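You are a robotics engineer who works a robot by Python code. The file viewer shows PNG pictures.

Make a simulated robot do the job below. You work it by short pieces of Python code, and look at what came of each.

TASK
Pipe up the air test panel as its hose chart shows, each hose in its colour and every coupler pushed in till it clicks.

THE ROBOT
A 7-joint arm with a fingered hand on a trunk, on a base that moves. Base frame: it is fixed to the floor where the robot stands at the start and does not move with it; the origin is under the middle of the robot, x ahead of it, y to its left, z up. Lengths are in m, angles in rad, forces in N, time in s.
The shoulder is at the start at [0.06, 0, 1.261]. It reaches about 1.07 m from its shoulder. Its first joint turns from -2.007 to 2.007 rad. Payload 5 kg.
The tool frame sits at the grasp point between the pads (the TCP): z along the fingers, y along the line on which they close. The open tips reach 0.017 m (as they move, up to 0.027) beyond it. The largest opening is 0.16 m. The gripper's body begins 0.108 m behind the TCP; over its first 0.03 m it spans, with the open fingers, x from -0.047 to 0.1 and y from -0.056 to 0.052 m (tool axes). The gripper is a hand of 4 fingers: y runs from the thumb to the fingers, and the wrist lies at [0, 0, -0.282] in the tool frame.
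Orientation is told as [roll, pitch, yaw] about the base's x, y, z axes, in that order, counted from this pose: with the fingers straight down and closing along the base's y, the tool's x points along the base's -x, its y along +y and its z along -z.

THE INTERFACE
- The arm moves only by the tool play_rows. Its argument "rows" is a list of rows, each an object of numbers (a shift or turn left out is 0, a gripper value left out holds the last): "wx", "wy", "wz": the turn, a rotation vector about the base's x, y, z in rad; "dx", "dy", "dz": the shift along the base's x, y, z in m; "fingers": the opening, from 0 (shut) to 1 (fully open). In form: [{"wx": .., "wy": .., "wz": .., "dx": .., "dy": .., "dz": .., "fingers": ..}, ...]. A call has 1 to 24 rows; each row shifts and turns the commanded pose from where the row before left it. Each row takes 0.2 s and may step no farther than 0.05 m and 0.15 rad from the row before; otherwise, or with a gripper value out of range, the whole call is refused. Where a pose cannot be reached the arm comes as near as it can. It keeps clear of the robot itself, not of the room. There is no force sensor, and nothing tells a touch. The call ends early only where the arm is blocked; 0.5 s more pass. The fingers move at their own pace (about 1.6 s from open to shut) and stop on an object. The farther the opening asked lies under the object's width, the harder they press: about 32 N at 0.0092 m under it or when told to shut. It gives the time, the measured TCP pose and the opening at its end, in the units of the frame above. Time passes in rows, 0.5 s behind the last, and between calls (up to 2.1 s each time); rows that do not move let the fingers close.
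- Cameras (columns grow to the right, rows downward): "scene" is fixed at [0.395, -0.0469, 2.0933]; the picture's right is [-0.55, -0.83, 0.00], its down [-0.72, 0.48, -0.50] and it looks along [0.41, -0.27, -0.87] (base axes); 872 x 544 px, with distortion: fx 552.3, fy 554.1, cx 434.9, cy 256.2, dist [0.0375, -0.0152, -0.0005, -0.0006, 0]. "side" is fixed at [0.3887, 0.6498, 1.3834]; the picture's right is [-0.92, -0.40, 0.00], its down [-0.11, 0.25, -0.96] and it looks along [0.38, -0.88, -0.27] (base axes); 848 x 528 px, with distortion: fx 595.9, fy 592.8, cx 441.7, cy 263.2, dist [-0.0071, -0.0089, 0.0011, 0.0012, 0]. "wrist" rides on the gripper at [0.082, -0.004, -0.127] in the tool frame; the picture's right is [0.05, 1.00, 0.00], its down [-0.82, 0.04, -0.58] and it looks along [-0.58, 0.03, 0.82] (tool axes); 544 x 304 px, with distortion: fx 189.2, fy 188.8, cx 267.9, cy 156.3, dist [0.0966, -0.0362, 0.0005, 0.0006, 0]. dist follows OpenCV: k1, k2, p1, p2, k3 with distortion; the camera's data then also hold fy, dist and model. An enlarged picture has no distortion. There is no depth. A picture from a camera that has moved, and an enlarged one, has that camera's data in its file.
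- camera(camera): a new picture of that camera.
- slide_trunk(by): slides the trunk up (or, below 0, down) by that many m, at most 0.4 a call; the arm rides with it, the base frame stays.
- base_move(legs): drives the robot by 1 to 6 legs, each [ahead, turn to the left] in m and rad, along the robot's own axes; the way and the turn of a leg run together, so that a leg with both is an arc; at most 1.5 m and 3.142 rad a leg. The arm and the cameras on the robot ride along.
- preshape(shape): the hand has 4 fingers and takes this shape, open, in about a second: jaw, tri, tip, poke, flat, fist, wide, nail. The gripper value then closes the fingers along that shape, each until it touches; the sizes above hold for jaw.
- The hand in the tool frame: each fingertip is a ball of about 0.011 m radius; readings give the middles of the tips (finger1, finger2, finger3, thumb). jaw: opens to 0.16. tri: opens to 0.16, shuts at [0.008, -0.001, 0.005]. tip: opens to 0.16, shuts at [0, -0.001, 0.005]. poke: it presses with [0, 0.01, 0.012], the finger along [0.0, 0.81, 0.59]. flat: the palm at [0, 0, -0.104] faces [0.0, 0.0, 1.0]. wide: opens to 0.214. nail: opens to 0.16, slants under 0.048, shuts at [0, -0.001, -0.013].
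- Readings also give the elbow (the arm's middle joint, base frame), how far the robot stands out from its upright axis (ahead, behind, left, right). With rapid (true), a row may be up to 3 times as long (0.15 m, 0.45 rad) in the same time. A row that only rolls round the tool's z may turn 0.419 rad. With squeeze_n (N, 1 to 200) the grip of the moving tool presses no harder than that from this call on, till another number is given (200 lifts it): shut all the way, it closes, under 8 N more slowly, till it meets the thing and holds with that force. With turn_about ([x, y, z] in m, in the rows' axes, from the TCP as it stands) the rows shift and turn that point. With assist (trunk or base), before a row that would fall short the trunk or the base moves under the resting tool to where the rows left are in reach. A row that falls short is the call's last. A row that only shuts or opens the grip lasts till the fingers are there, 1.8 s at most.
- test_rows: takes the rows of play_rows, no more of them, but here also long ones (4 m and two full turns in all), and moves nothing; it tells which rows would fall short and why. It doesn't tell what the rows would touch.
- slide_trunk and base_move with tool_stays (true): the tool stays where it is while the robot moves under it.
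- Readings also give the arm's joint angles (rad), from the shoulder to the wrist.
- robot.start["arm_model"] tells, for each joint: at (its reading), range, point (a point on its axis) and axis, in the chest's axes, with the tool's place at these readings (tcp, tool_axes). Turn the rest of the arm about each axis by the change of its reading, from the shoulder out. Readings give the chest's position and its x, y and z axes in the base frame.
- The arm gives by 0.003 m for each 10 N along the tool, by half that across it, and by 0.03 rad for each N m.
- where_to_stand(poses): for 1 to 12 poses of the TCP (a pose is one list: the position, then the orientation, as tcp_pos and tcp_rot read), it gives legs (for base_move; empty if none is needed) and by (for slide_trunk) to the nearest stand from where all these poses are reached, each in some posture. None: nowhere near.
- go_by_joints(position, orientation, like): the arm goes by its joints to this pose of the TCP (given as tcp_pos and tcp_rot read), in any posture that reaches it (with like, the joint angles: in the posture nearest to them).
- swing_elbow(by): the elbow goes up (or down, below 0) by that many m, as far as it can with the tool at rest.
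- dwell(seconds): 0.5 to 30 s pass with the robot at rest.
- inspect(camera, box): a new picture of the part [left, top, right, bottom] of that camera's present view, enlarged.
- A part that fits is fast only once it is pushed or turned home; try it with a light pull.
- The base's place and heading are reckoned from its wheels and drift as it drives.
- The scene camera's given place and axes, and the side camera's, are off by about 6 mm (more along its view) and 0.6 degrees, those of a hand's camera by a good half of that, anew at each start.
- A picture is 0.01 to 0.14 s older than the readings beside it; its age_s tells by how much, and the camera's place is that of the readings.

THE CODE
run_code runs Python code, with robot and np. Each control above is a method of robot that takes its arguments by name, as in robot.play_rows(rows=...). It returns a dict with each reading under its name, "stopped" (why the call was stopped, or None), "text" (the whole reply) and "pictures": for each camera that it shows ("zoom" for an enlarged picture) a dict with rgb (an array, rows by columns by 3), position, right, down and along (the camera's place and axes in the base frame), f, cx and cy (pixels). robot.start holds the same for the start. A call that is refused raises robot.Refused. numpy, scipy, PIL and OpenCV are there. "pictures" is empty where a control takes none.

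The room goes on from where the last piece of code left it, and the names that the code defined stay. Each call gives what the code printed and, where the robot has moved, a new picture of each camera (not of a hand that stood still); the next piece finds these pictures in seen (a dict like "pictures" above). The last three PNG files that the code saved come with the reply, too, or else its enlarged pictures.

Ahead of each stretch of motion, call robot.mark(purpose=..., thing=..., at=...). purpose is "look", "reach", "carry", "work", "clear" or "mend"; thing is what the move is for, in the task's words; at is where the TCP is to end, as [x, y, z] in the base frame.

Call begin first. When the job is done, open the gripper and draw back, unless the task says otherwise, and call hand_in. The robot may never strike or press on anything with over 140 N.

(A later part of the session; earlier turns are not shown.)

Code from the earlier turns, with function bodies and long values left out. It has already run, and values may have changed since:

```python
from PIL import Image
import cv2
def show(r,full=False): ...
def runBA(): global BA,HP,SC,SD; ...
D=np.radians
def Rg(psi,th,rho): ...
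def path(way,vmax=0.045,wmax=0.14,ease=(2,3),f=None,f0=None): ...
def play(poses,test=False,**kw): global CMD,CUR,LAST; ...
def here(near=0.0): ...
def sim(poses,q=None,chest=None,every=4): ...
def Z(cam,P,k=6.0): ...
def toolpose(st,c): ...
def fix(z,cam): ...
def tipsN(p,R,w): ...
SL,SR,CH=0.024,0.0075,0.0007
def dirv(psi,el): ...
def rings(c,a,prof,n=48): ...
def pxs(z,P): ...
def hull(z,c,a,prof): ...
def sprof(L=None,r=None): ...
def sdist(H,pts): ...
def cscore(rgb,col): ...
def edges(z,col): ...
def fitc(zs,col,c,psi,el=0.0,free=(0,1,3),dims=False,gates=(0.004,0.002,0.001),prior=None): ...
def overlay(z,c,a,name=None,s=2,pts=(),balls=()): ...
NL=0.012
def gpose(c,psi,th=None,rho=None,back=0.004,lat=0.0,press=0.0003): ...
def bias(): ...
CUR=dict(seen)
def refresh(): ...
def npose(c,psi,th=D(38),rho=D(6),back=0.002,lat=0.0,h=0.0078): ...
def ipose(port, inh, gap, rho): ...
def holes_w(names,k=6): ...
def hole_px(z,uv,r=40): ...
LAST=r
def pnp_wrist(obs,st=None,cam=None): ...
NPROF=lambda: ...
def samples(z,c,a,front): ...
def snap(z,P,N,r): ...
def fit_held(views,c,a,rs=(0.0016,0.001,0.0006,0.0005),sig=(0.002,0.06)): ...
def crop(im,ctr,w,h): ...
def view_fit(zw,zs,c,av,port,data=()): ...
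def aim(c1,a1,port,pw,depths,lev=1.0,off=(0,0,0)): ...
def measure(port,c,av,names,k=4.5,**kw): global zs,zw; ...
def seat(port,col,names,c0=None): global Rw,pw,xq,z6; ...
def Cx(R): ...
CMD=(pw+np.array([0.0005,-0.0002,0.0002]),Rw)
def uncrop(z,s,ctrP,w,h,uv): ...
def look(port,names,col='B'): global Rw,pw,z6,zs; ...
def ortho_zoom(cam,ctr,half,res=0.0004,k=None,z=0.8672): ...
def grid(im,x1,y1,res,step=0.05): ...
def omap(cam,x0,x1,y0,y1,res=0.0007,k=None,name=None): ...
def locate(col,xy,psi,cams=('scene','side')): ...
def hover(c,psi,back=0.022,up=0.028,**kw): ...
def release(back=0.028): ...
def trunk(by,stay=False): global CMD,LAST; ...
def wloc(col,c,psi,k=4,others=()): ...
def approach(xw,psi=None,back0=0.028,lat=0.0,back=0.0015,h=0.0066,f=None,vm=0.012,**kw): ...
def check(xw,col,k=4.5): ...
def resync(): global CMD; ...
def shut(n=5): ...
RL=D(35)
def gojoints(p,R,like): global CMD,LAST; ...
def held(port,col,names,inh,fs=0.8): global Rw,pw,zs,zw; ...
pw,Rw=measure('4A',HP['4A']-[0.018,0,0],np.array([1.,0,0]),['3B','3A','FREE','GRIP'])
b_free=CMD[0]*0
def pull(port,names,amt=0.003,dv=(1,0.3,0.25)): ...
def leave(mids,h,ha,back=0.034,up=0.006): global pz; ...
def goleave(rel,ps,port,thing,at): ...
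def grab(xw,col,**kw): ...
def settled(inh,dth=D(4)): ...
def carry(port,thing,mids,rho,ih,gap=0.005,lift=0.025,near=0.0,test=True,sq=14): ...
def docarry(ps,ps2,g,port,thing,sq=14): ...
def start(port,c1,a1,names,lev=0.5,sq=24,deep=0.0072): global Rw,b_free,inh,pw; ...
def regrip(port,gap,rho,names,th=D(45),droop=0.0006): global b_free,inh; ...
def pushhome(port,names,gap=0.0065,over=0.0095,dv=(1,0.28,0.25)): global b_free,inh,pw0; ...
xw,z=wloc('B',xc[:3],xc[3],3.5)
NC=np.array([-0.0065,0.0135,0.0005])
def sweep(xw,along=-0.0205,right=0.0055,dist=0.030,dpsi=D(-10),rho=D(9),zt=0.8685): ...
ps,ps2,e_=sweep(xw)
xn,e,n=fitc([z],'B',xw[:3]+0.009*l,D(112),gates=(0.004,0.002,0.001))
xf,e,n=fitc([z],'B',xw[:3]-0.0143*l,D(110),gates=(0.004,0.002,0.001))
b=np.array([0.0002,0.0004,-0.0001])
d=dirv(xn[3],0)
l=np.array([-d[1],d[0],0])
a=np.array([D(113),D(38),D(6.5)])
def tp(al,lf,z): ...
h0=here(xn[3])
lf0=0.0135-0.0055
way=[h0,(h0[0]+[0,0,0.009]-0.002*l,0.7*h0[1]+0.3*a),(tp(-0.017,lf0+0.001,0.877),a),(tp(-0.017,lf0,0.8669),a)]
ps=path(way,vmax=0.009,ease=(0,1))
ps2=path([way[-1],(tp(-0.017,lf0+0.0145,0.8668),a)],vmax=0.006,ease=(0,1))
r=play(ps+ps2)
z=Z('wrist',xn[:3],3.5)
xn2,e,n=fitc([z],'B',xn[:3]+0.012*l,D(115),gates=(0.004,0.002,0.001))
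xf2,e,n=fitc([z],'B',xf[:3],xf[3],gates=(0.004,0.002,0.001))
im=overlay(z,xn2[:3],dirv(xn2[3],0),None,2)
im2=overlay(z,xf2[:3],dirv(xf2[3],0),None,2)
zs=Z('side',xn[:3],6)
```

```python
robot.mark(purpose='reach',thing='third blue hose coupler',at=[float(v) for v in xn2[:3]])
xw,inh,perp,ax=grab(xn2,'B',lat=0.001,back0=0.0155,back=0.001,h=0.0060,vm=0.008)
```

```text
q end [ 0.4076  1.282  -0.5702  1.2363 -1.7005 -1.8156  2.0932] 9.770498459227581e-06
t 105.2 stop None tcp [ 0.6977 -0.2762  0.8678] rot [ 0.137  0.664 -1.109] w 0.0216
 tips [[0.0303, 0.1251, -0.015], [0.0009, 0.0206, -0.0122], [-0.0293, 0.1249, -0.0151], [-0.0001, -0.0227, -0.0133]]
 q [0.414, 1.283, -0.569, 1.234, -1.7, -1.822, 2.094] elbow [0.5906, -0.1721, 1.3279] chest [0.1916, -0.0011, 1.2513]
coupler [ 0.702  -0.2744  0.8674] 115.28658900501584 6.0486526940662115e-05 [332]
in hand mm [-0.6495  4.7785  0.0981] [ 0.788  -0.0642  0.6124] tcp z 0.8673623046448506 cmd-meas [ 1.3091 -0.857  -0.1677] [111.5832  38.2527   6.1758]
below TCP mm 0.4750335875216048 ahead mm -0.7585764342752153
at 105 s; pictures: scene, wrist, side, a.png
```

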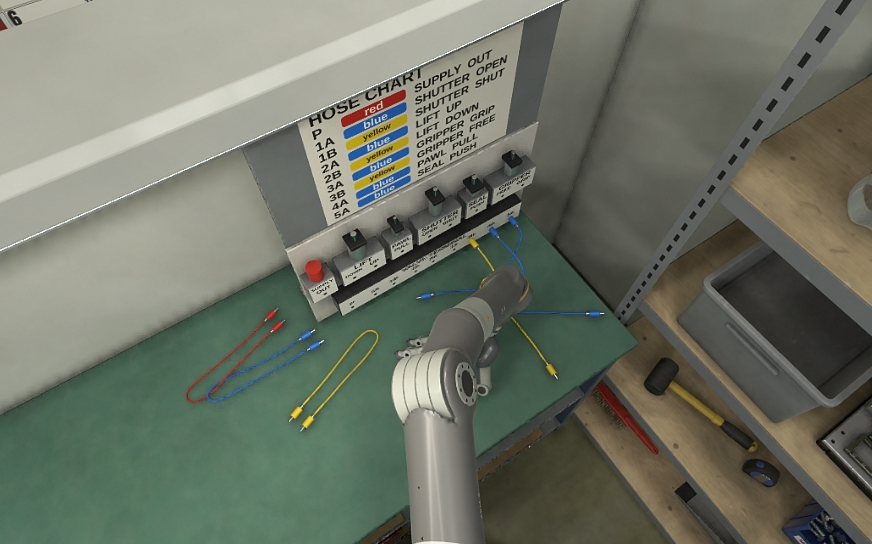

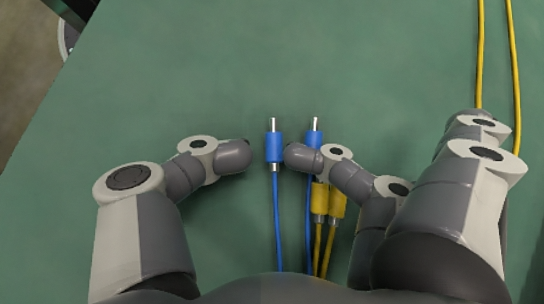

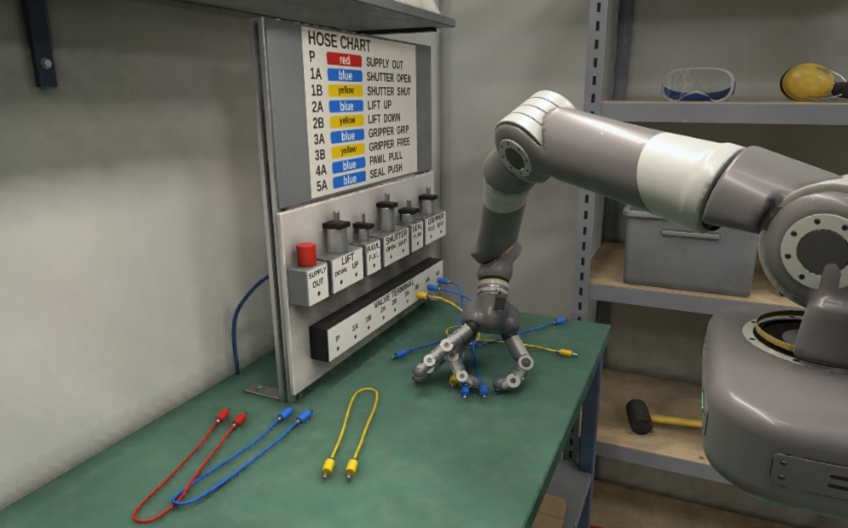

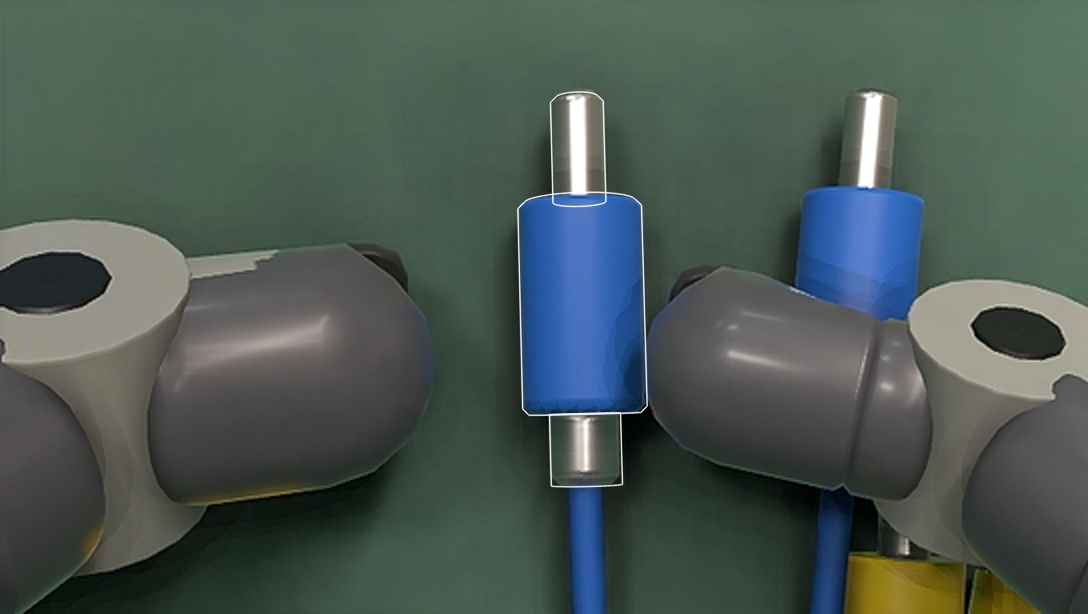

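```python
r=play([(CMD[0]+[0,0,-0.0005],CMD[1],None),(CMD[0]+[0,0,-0.0005],CMD[1],0.0)],squeeze_n=5);show(r)
x,ih=check(xw,'B',3.5)
```

```text
t 107.3 stop None tcp [ 0.6977 -0.2767  0.8659] rot [ 0.136  0.664 -1.109] w 0.0082
 tips [[0.0302, 0.1211, -0.0122], [-0.0002, 0.017, -0.0117], [-0.0301, 0.1208, -0.0126], [-0.0003, -0.0134, -0.0142]]
 q [0.414, 1.285, -0.567, 1.23, -1.7, -1.822, 2.096] elbow [0.5922, -0.1711, 1.3282] chest [0.1917, -0.0011, 1.2513]
coupler [ 0.7001 -0.2771  0.8674] 114.88301965145914 0.00010192012904911368 [246]
in hand mm [-0.5043  2.1264 -1.0644] [ 0.7879 -0.0563  0.6133] tcp z 0.8666522567568604 cmd-meas [0.8259 0.321  0.0424] [111.6389  38.244    6.1257]
at 107 s; pictures: scene, wrist, side, a.png
```

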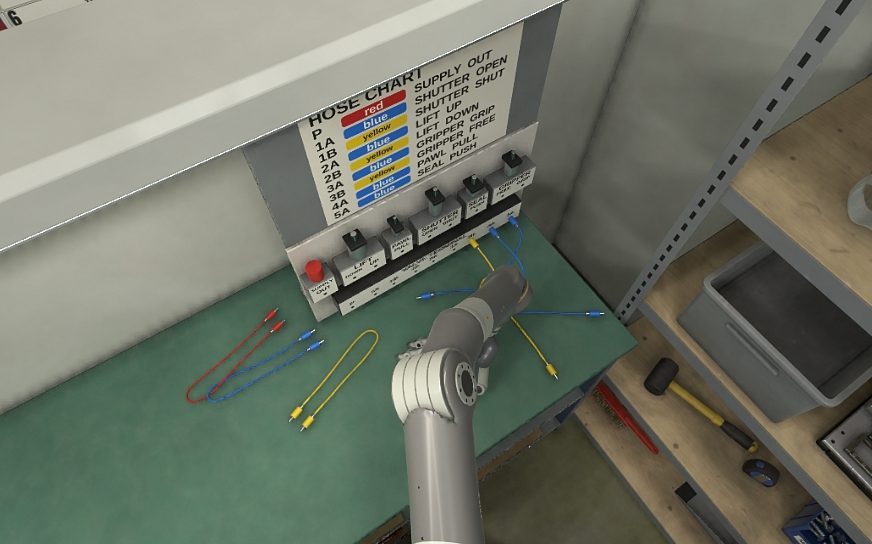

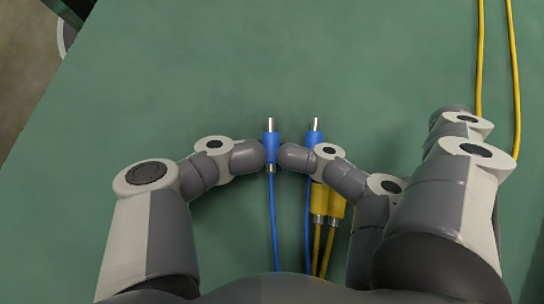

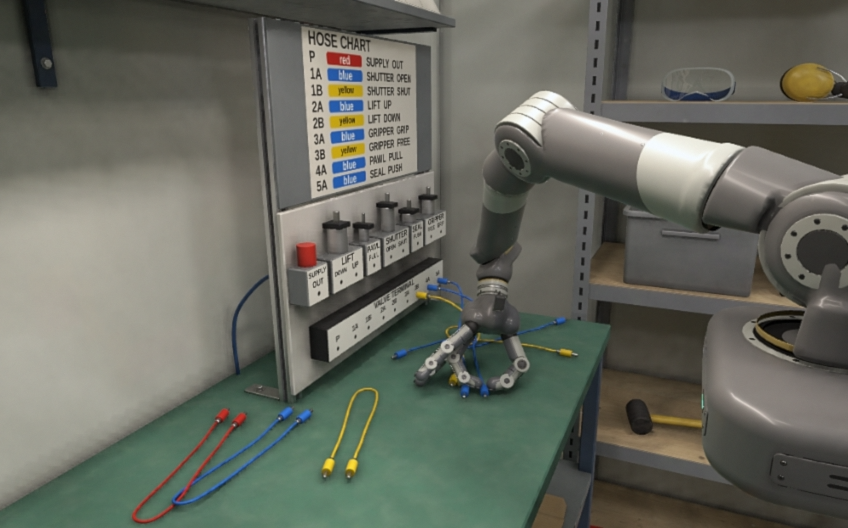

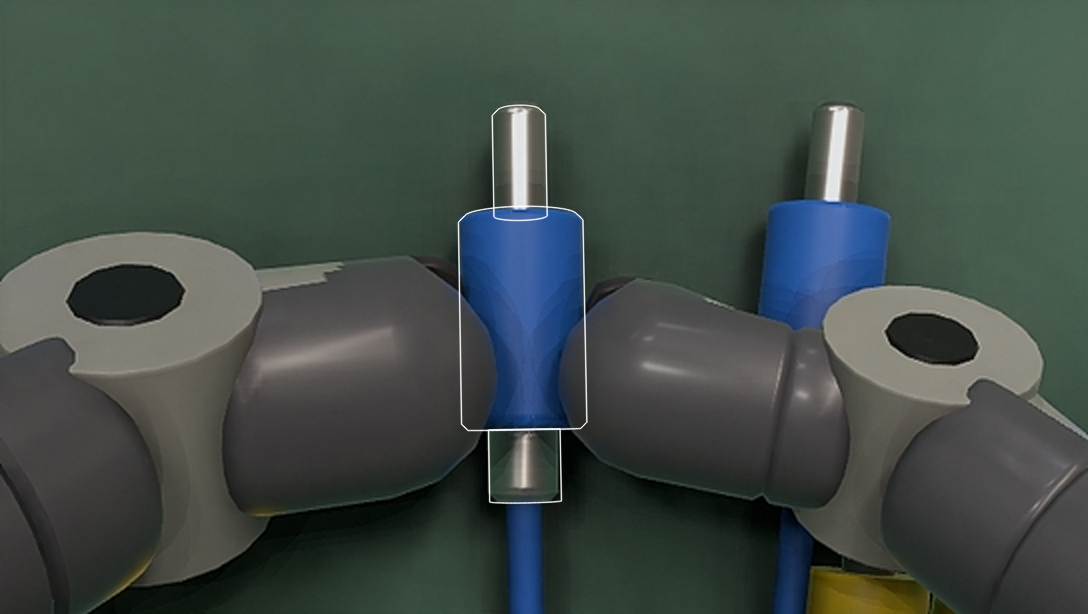

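```python
r=robot.camera(camera='wrist');print({k:r[k] for k in r if k in('width','fingertips','time')})
refresh()
x,ih=check(xw,'B',3.5)
zs=Z('side',xw[:3],6);Image.fromarray(zs['rgb']).save('b.png')
inh=settled(ih);print(inh)
ps,ps2,g=carry('3A','',[([0.77,-0.36,0.955],[65,38,18])],RL,inh,near=D(112))
q=sim(ps+ps2,every=5)
```

```text
{}
coupler [ 0.7001 -0.2771  0.8674] 114.70149609252822 9.29799976686383e-05 [245]
in hand mm [-0.5075  2.1056 -1.0698] [ 0.7878 -0.0531  0.6137] tcp z 0.8666522567568604 cmd-meas [0.8259 0.321  0.0424] [111.6389  38.244    6.1257]
(array([-0.001 , -0.0021,  0.0001]), array([0.8298, 0.012 , 0.558 ]))
17 5
0 [ 0.41  1.26 -0.57  1.24 -1.7  -1.83  2.1 ] 0.0 elbow [ 0.59 -0.17  1.34] wrist [ 0.74 -0.45  1.1 ]
5 [ 0.53  1.1  -0.55  1.37 -1.5  -1.72  2.26] 0.0 elbow [ 0.55 -0.2   1.4 ] wrist [ 0.67 -0.5   1.16]
10 [ 0.46  0.99 -0.57  1.66 -1.14 -1.22  2.14] 0.0 elbow [ 0.55 -0.17  1.44] wrist [ 0.62 -0.45  1.16]
15 [ 0.16  1.05 -0.65  1.68 -0.62 -0.53  2.  ] 0.0 elbow [ 0.59 -0.08  1.42] wrist [ 0.71 -0.34  1.14]
20 [ 0.16  1.1  -0.61  1.53 -0.69 -0.34  2.05] 0.0 elbow [ 0.6  -0.08  1.4 ] wrist [ 0.76 -0.33  1.14]
21 [ 0.16  1.1  -0.6   1.52 -0.7  -0.33  2.05] 0.0 elbow [ 0.6  -0.08  1.4 ] wrist [ 0.76 -0.33  1.14]
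at 107 s; pictures: a.png, b.png
```

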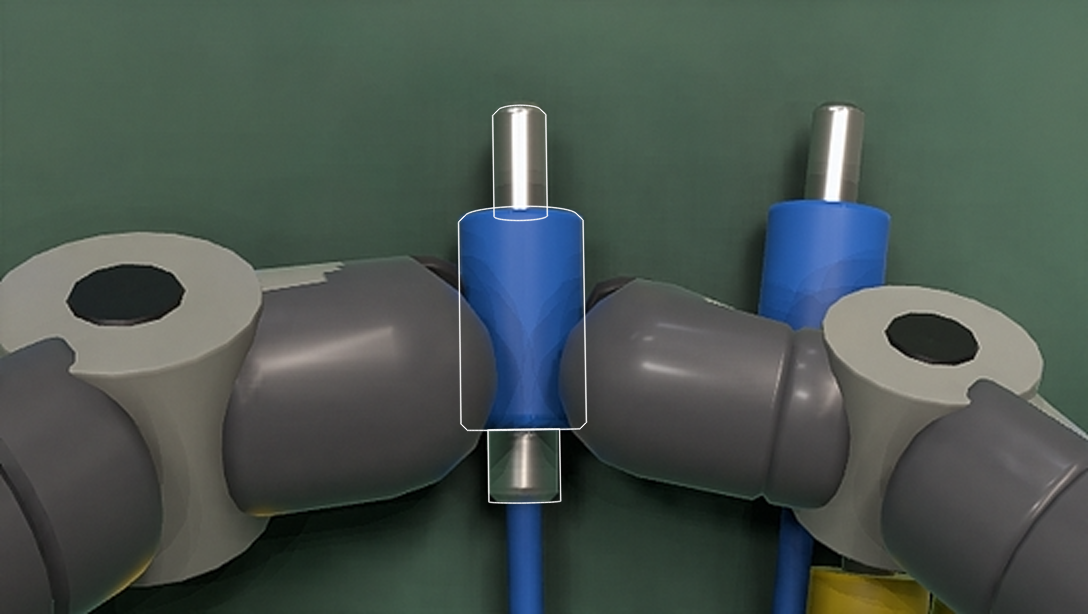

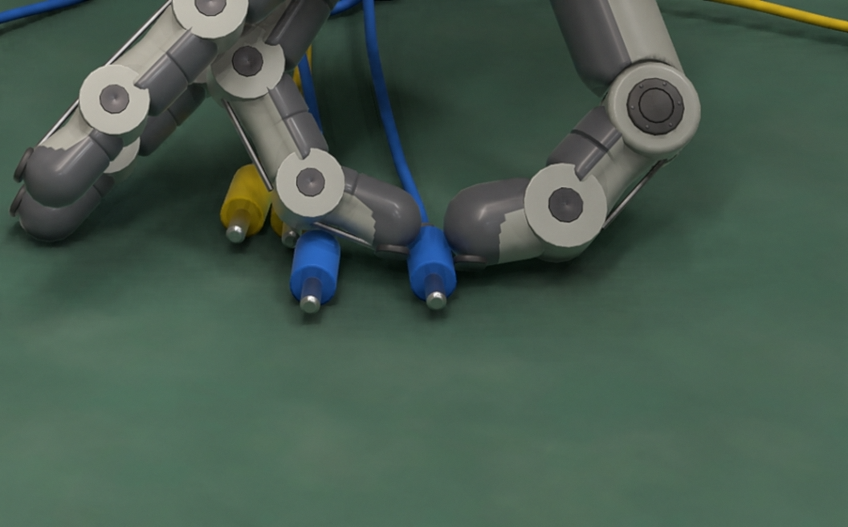

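```python
robot.mark(purpose='carry',thing='third blue hose coupler to port 3A',at=(g+[0.011,0,0]).tolist())
r=play(ps[:3]);print(r['width'],r['fingertips'])
assert r['width']>0.003
docarry(ps[3:],ps2,g,'3A','third blue hose coupler')
nm=['2A','2B','1B','OPEN','SHUT']
c1,a1=held('3A','B',nm,inh)
```

```text
0.0072 [[0.0304, 0.1022, 0.0018], [-0.0002, 0.017, -0.0117], [-0.0295, 0.1106, -0.0033], [-0.0003, -0.0134, -0.0142]]
t 113.4 stop None tcp [ 0.9198 -0.4655  0.9436] rot [ 0.695  0.467 -2.769] w 0.0071
 tips [[0.031, 0.0944, 0.0043], [0.0002, 0.0161, -0.0123], [-0.0306, 0.1018, 0.0017], [-0.0003, -0.0134, -0.0142]]
 q [0.168, 1.105, -0.606, 1.515, -0.717, -0.33, 2.075] elbow [0.603, -0.0818, 1.3961] chest [0.1917, -0.0004, 1.2517]
2A [ 3.1 -1.6] | 2B [7.1 1.4] | 
tip-hole mm [-2.4977 -1.0854 -4.6299] axis [0.998  0.0477 0.0407] in hand [-0.9415 -2.5384  4.0585] [ 0.8637 -0.0041  0.504 ] cmd-meas [0.1788 0.7679 2.6966] pnp 1.0
at 113 s; pictures: scene, wrist, side, a.png
```

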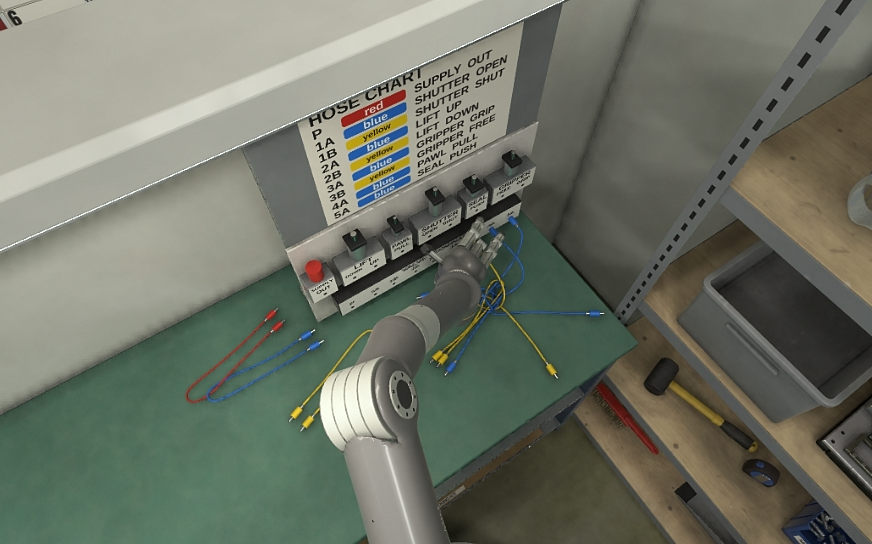

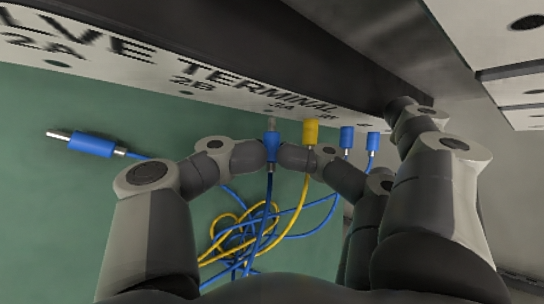

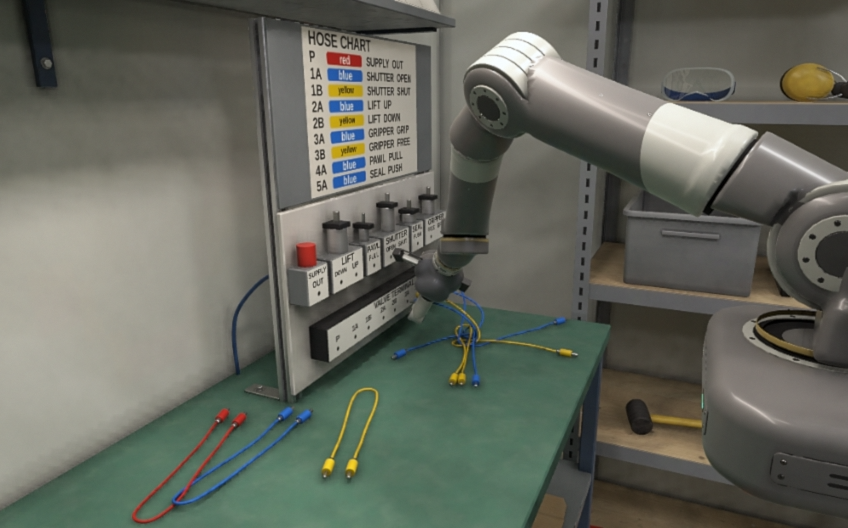

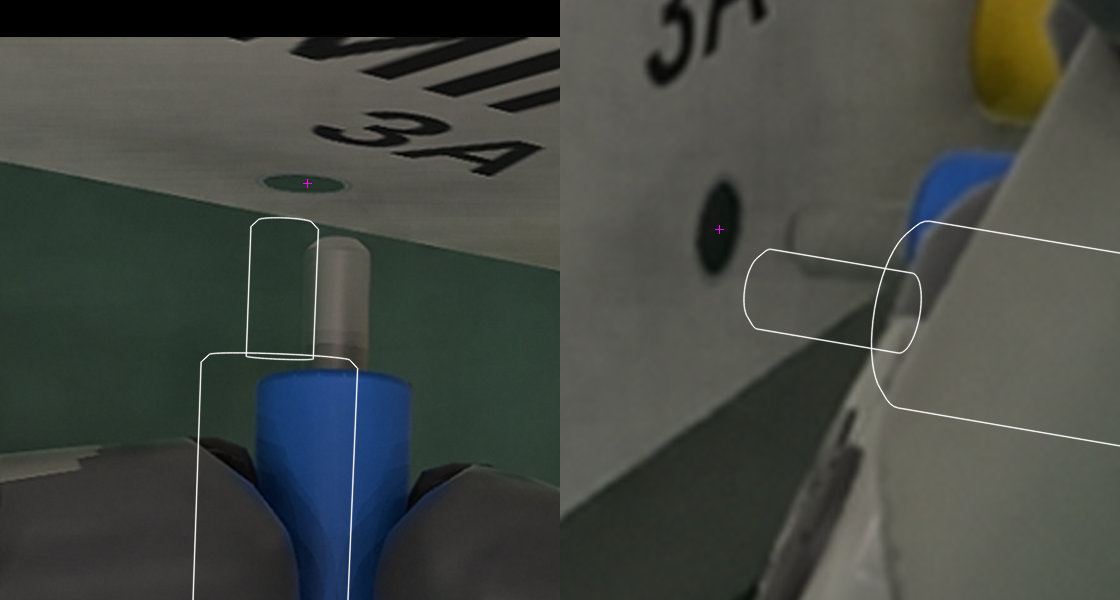

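```python
print(CMD[0],toolpose(LAST,CUR['wrist'])[0],pw)
inh=(np.array([-0.0012,0.0016,-0.0005]),np.array([0.83,-0.03,0.558]))
nm=['2A','2B','3A']
c1,a1=held('3A','B',nm,inh)
for t in LAST['fingertips']: print(pw+Rw@np.array(t))
```

```text
[ 0.9203 -0.4647  0.9459] [ 0.9199 -0.4658  0.9442] [ 0.9202 -0.4654  0.9432]
2A [ 3.1 -1.6] | 2B [7.1 1.4] | 3A [4.7 1.5] | 
tip-hole mm [-4.3189 -5.0191 -1.5114] axis [ 0.9992  0.0035 -0.04  ] in hand [-1.2415  2.4862  1.1166] [ 0.8138 -0.0138  0.5809] cmd-meas [0.2046 0.8063 2.3996] pnp 0.8
[ 0.9494 -0.5348  1.0086]
[ 0.9137 -0.4728  0.9613]
[ 0.8969 -0.5597  0.9869]
[ 0.9118 -0.4479  0.9455]
at 113 s; pictures: a.png
```

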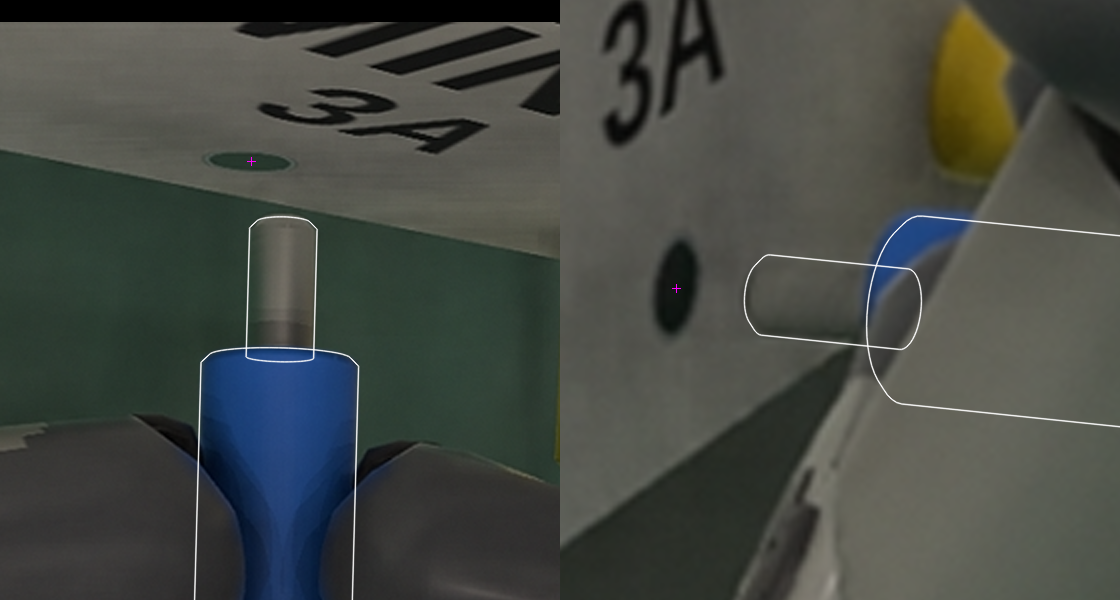

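```python
inh=(Rw.T@(c1-pw),Rw.T@a1)
ps=aim(c1,a1,'3A',pw,[-0.0025],lev=0.7)
robot.mark(purpose='work',thing='hose coupler into port 3A',at=(ps[-1][0]+[0.01,0,0]).tolist())
r=play([((CMD[0]+ps[0][0])/2,ps[0][1],None)]+ps);show(r)
c1,a1=held('3A','B',nm,inh)
```

```text
t 114.3 stop None tcp [ 0.9224 -0.4597  0.946 ] rot [ 0.706  0.498 -2.763] w 0.0071
 tips [[0.031, 0.0944, 0.0043], [0.0002, 0.0161, -0.0123], [-0.0301, 0.1014, 0.0028], [-0.0003, -0.0134, -0.0142]]
 q [0.134, 1.117, -0.642, 1.538, -0.62, -0.382, 2.056] elbow [0.6069, -0.0693, 1.3921] chest [0.1918, -0.0001, 1.2517]
2A [ 0.8 -4.4] | 2B [ 1.2 -2. ] | 3A [-0.1 -0.8] | 
tip-hole mm [-2.474   0.5057  0.6556] axis [ 0.9987 -0.023  -0.0457] in hand [-1.2495  2.4681  0.7502] [ 0.7864 -0.0131  0.6176] cmd-meas [-0.0614 -0.094   1.1592] pnp 0.4
at 114 s; pictures: scene, wrist, side, a.png
```

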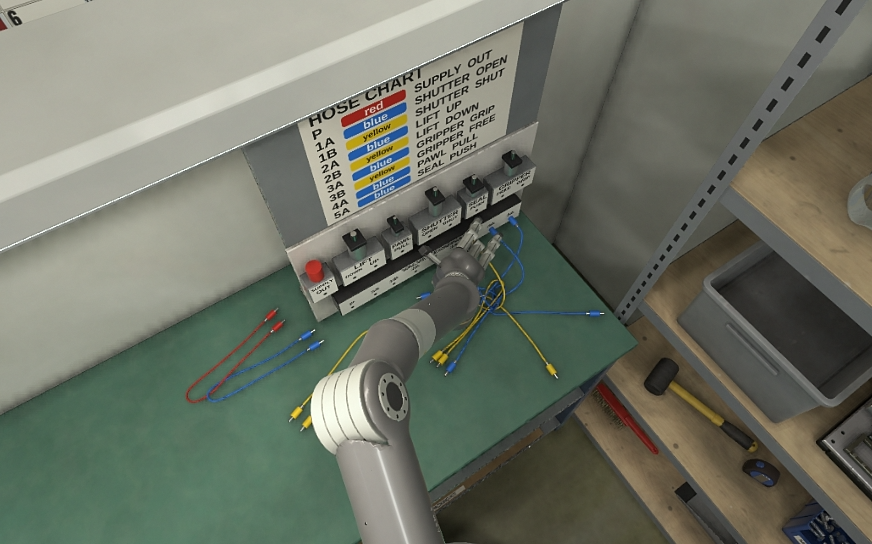

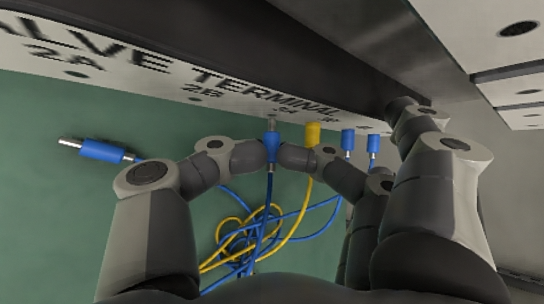

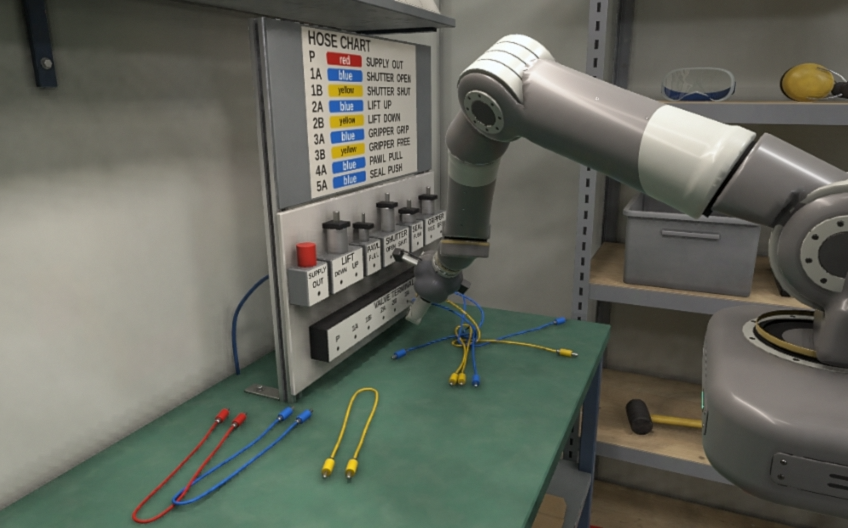

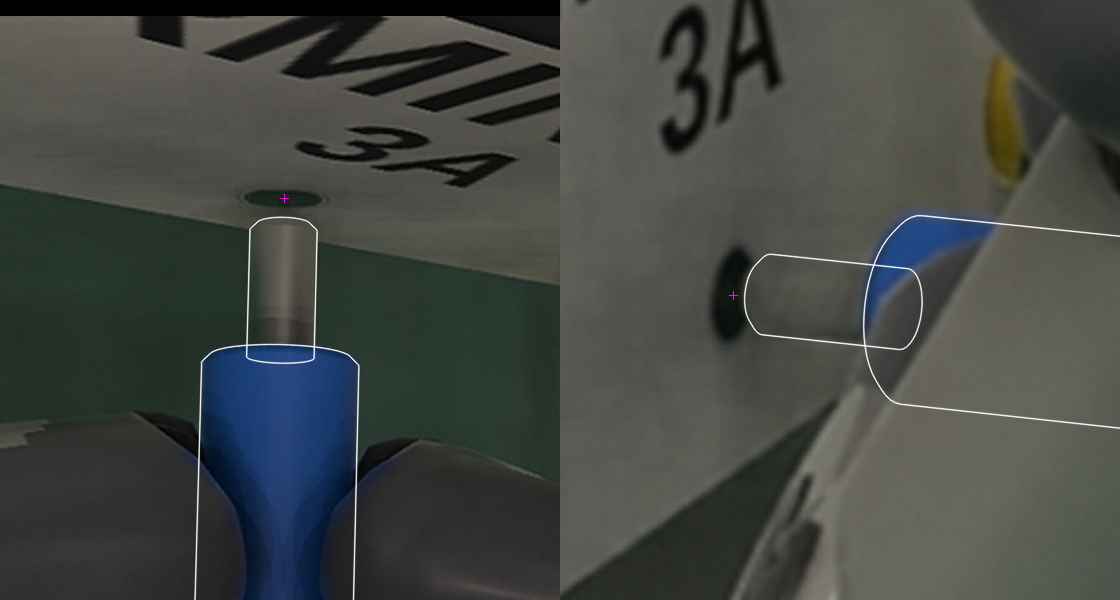

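```python
def start2(port,c1,a1,names,lev=0.4,sq=24,deep=0.0072):
    global inh,pw,Rw,b_free
    gap=(HP[port]-(c1+a1*(SL/2+NL)))[0]
    dp=[d for d in (-0.008,-0.005,-0.0025) if d>-gap+0.001]+[-0.0005,0.002,0.005,deep]
    ps=aim(c1,a1,port,pw,dp,lev=lev);inh=(Rw.T@(c1-pw),Rw.T@a1);b_free=CMD[0]-pw
    robot.mark(purpose='work',thing='hose coupler into port '+port,at=ps[-1][0].tolist())
    r=play(ps[:-2]);r=play(ps[-2:],squeeze_n=sq);show(r)
    look(port,names)
nm=['2A','2B']
start2('3A',c1,a1,nm)
```

```text
t 115.8 stop None tcp [ 0.9288 -0.4616  0.9446] rot [ 0.718  0.511 -2.75 ] w 0.0068
 tips [[0.0301, 0.0956, 0.004], [0.0002, 0.0161, -0.0123], [-0.0299, 0.1074, -0.0007], [-0.0003, -0.0134, -0.0142]]
 q [0.129, 1.134, -0.654, 1.522, -0.599, -0.403, 2.065] elbow [0.6094, -0.0715, 1.3868] chest [0.1908, 0.0005, 1.251]
2A [ 5.9 -0.8] | 2B [9.3 1.9] | 
front if unslipped [-7.5678 -0.5009 -1.0451] deflection [-2.7649 -0.6338 -1.3787] force [-17.5753  -4.9033 -10.1422]
at 116 s; pictures: scene, wrist, side, a.png
```

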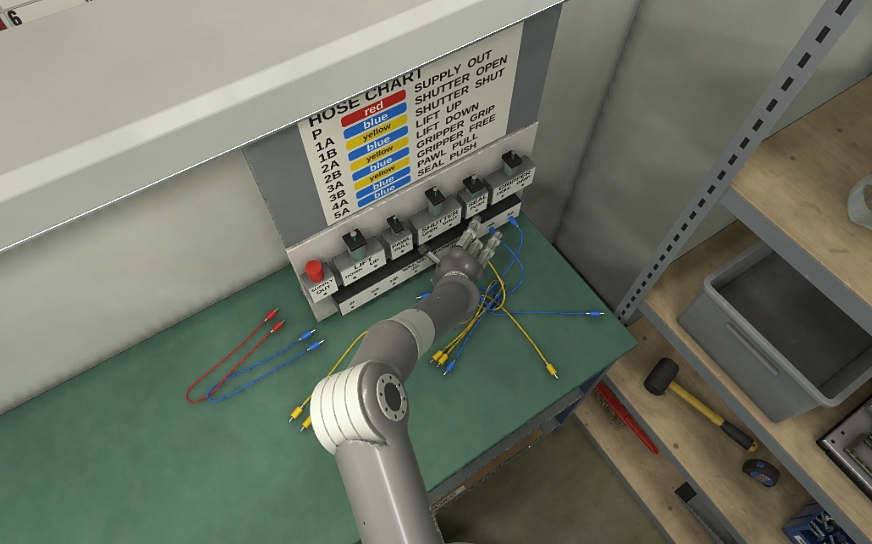

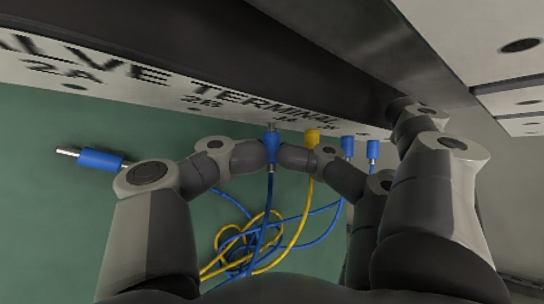

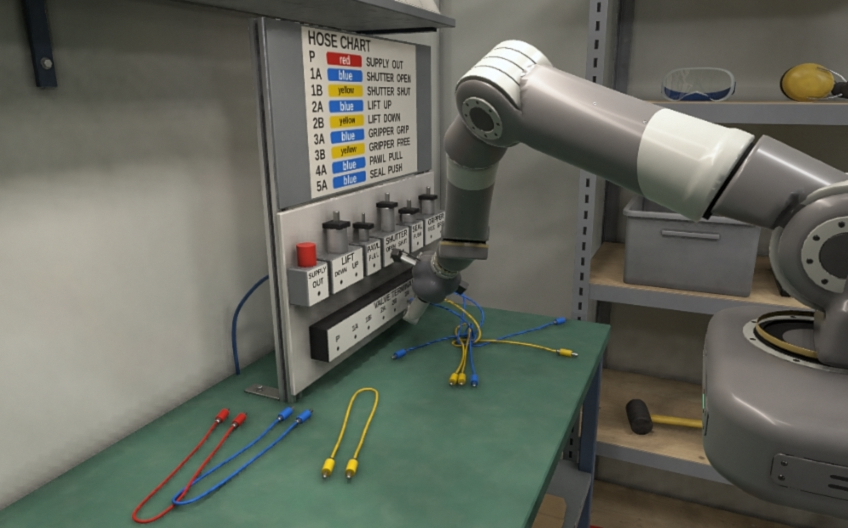

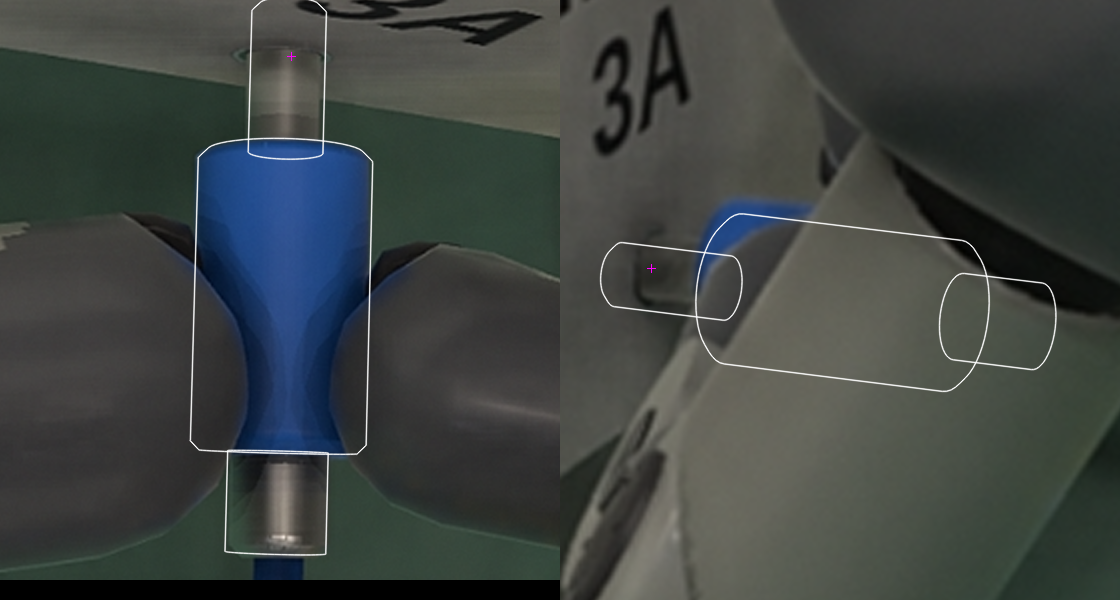

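```python
dv=np.array([1,0.2,0.45])
r=play([(CMD[0]+0.0012*dv,CMD[1],None),(CMD[0]+0.0024*dv,CMD[1],None)]);show(r)
look('3A',nm)
```

```text
t 116.5 stop None tcp [ 0.932  -0.4603  0.9453] rot [ 0.718  0.511 -2.75 ] w 0.0063
 tips [[0.0301, 0.0956, 0.004], [0.0002, 0.0161, -0.0123], [-0.0297, 0.1023, 0.0025], [-0.0003, -0.0134, -0.0142]]
 q [0.133, 1.134, -0.648, 1.511, -0.607, -0.394, 2.066] elbow [0.609, -0.0685, 1.3877] chest [0.1906, 0.0006, 1.251]
2A [  5.  -11.2] | 2B [10.4 -5.6] | 
front if unslipped [-5.2421 -0.4022 -1.1377] deflection [-2.8431 -1.0301 -2.5279] force [-19.8663  -6.1473 -15.8377]
at 116 s; pictures: scene, wrist, side, a.png
```

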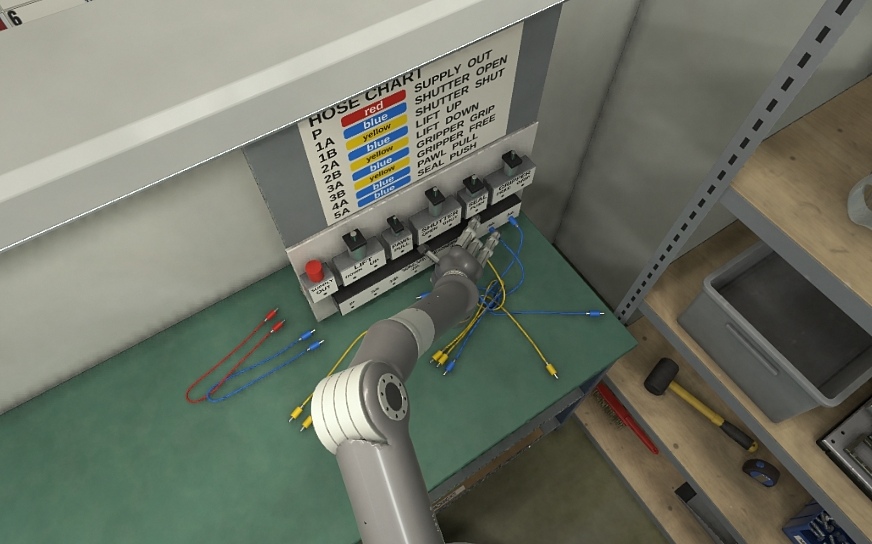

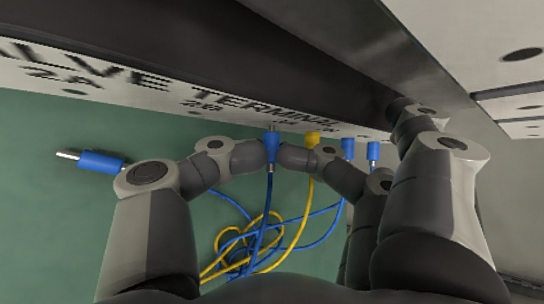

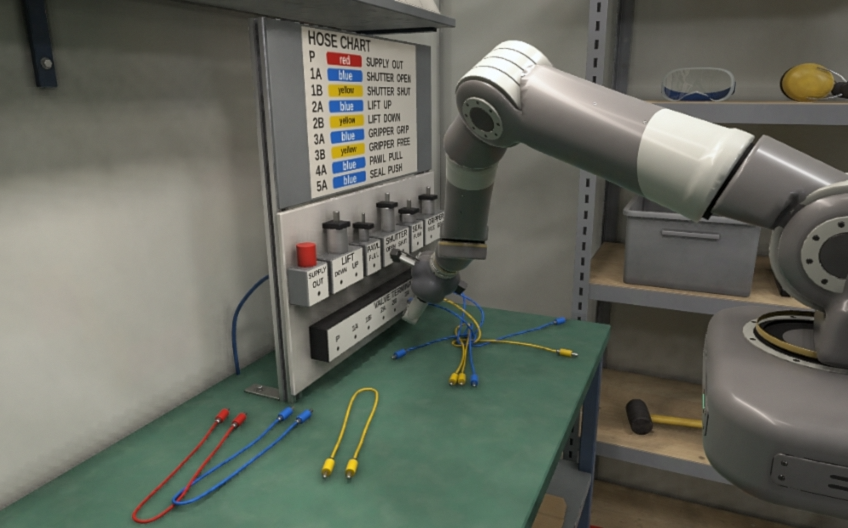

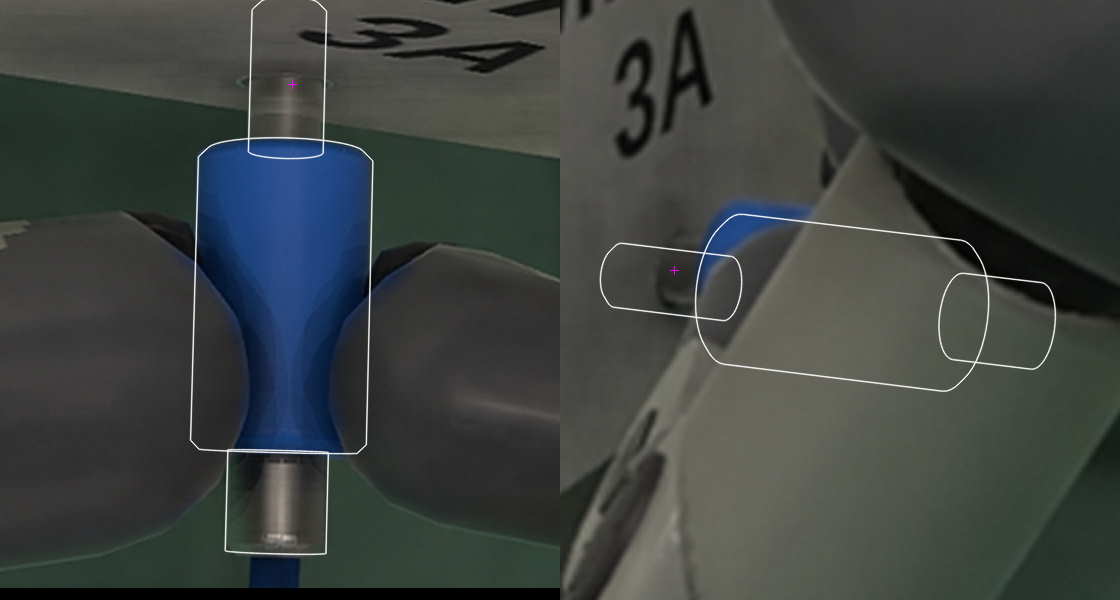

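```python
def regrip(port,gap,rho,names,th=D(45),droop=0.0006,behind=0.0205):
    global inh,b_free
    b=np.clip(b_free,-0.001,0.001)
    pin=HP[port]+[-gap-behind,0,-droop]
    a=np.array([0,th,rho]);Rr=Rg(*a);g=pin-Rr@np.array([0,-0.0012,-0.013])+b
    o=0.020/0.16
    ps=[(CMD[0],CMD[1],o)]+path([here(),(g,a)],vmax=0.007,wmax=0.10,ease=(1,1),f=o)+[(g,Rr,0.0)]
    r=play(ps,squeeze_n=200);show(r)
    inh=(Rr.T@(HP[port]-[gap+0.012,0,0]-(g-b)),Rr.T@np.array([1.,0,0]))
    look(port,names)
regrip('3A',0.0058,D(36.5),nm)
```

```text
t 119.8 stop None tcp [ 0.9322 -0.4708  0.9381] rot [ 0.807  0.607 -2.61 ] w 0.0086
 tips [[0.0306, 0.1128, -0.0048], [-0.0004, 0.0134, -0.0142], [-0.03, 0.1096, -0.0032], [0.0, -0.017, -0.015]]
 q [0.141, 1.215, -0.712, 1.539, -0.346, -0.689, 2.0] elbow [0.6145, -0.0751, 1.3559] chest [0.1917, 0.0006, 1.2506]
2A [  2.  -11.6] | 2B [ 8.9 -3.8] | 
front if unslipped [-4.9759 -0.8152 -0.6872] deflection [ 0.805  -0.773  -0.5354] force [ 2.5448 -3.4632 -1.2976]
at 120 s; pictures: scene, wrist, side, a.png
```

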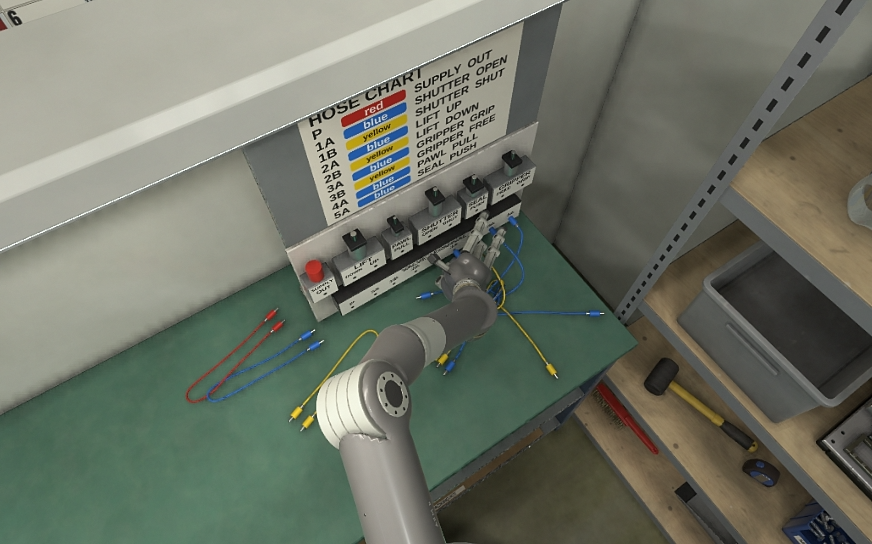

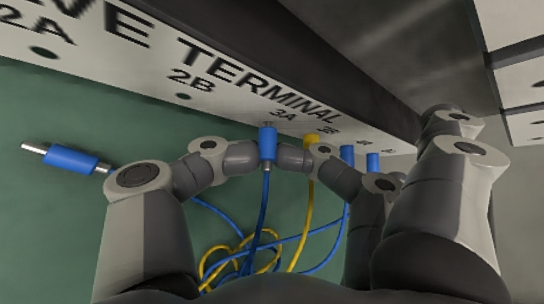

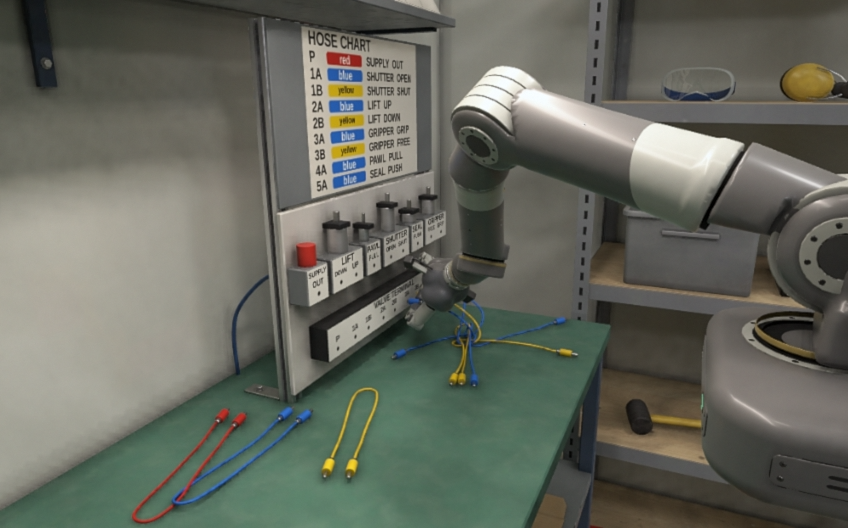

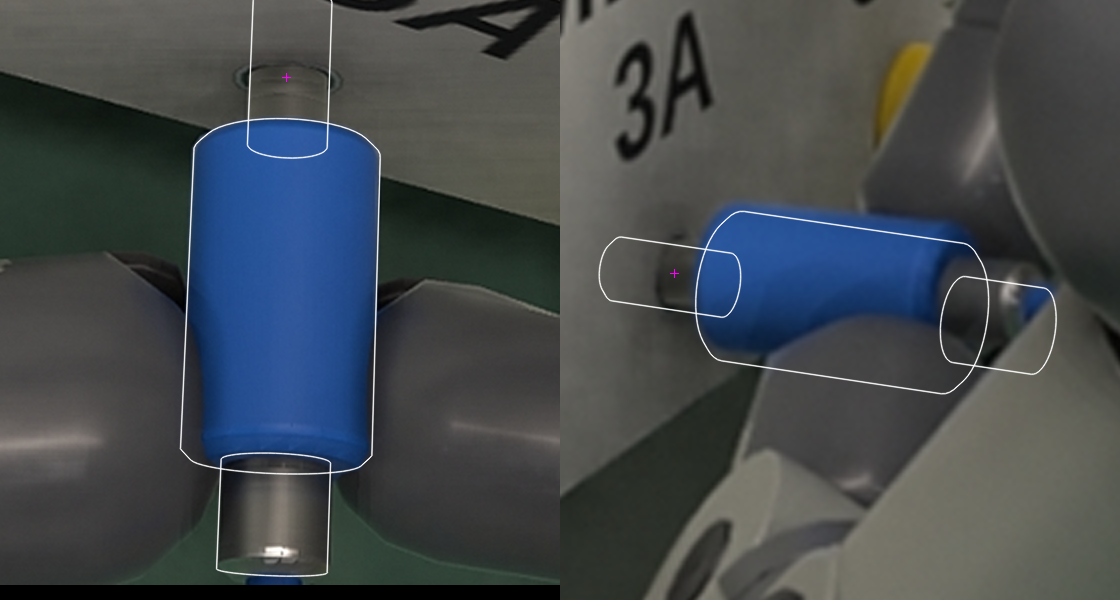

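```python
pushhome('3A',nm,gap=0.0056)
```

```text
t 121.0 stop None tcp [ 0.9346 -0.4707  0.9375] rot [ 0.802  0.604 -2.617] w 0.0101
 tips [[0.0299, 0.0953, 0.0047], [0.0001, 0.0129, -0.0138], [-0.0297, 0.102, 0.0025], [0.0001, -0.0158, -0.0165]]
 q [0.143, 1.215, -0.707, 1.525, -0.356, -0.667, 1.998] elbow [0.6178, -0.0794, 1.3567] chest [0.1905, -0.0005, 1.2503]
2A [  2.4 -12.9] | 2B [ 5.6 -6.3] | 
front if unslipped [-3.3024 -0.6699 -0.3964] deflection [-12.8715  -2.9811  -2.4903] force [-70.9967 -28.8608 -28.6775]
hand moved [ 2.2285 -0.6011 -0.3653]
at 121 s; pictures: scene, wrist, side, a.png
```

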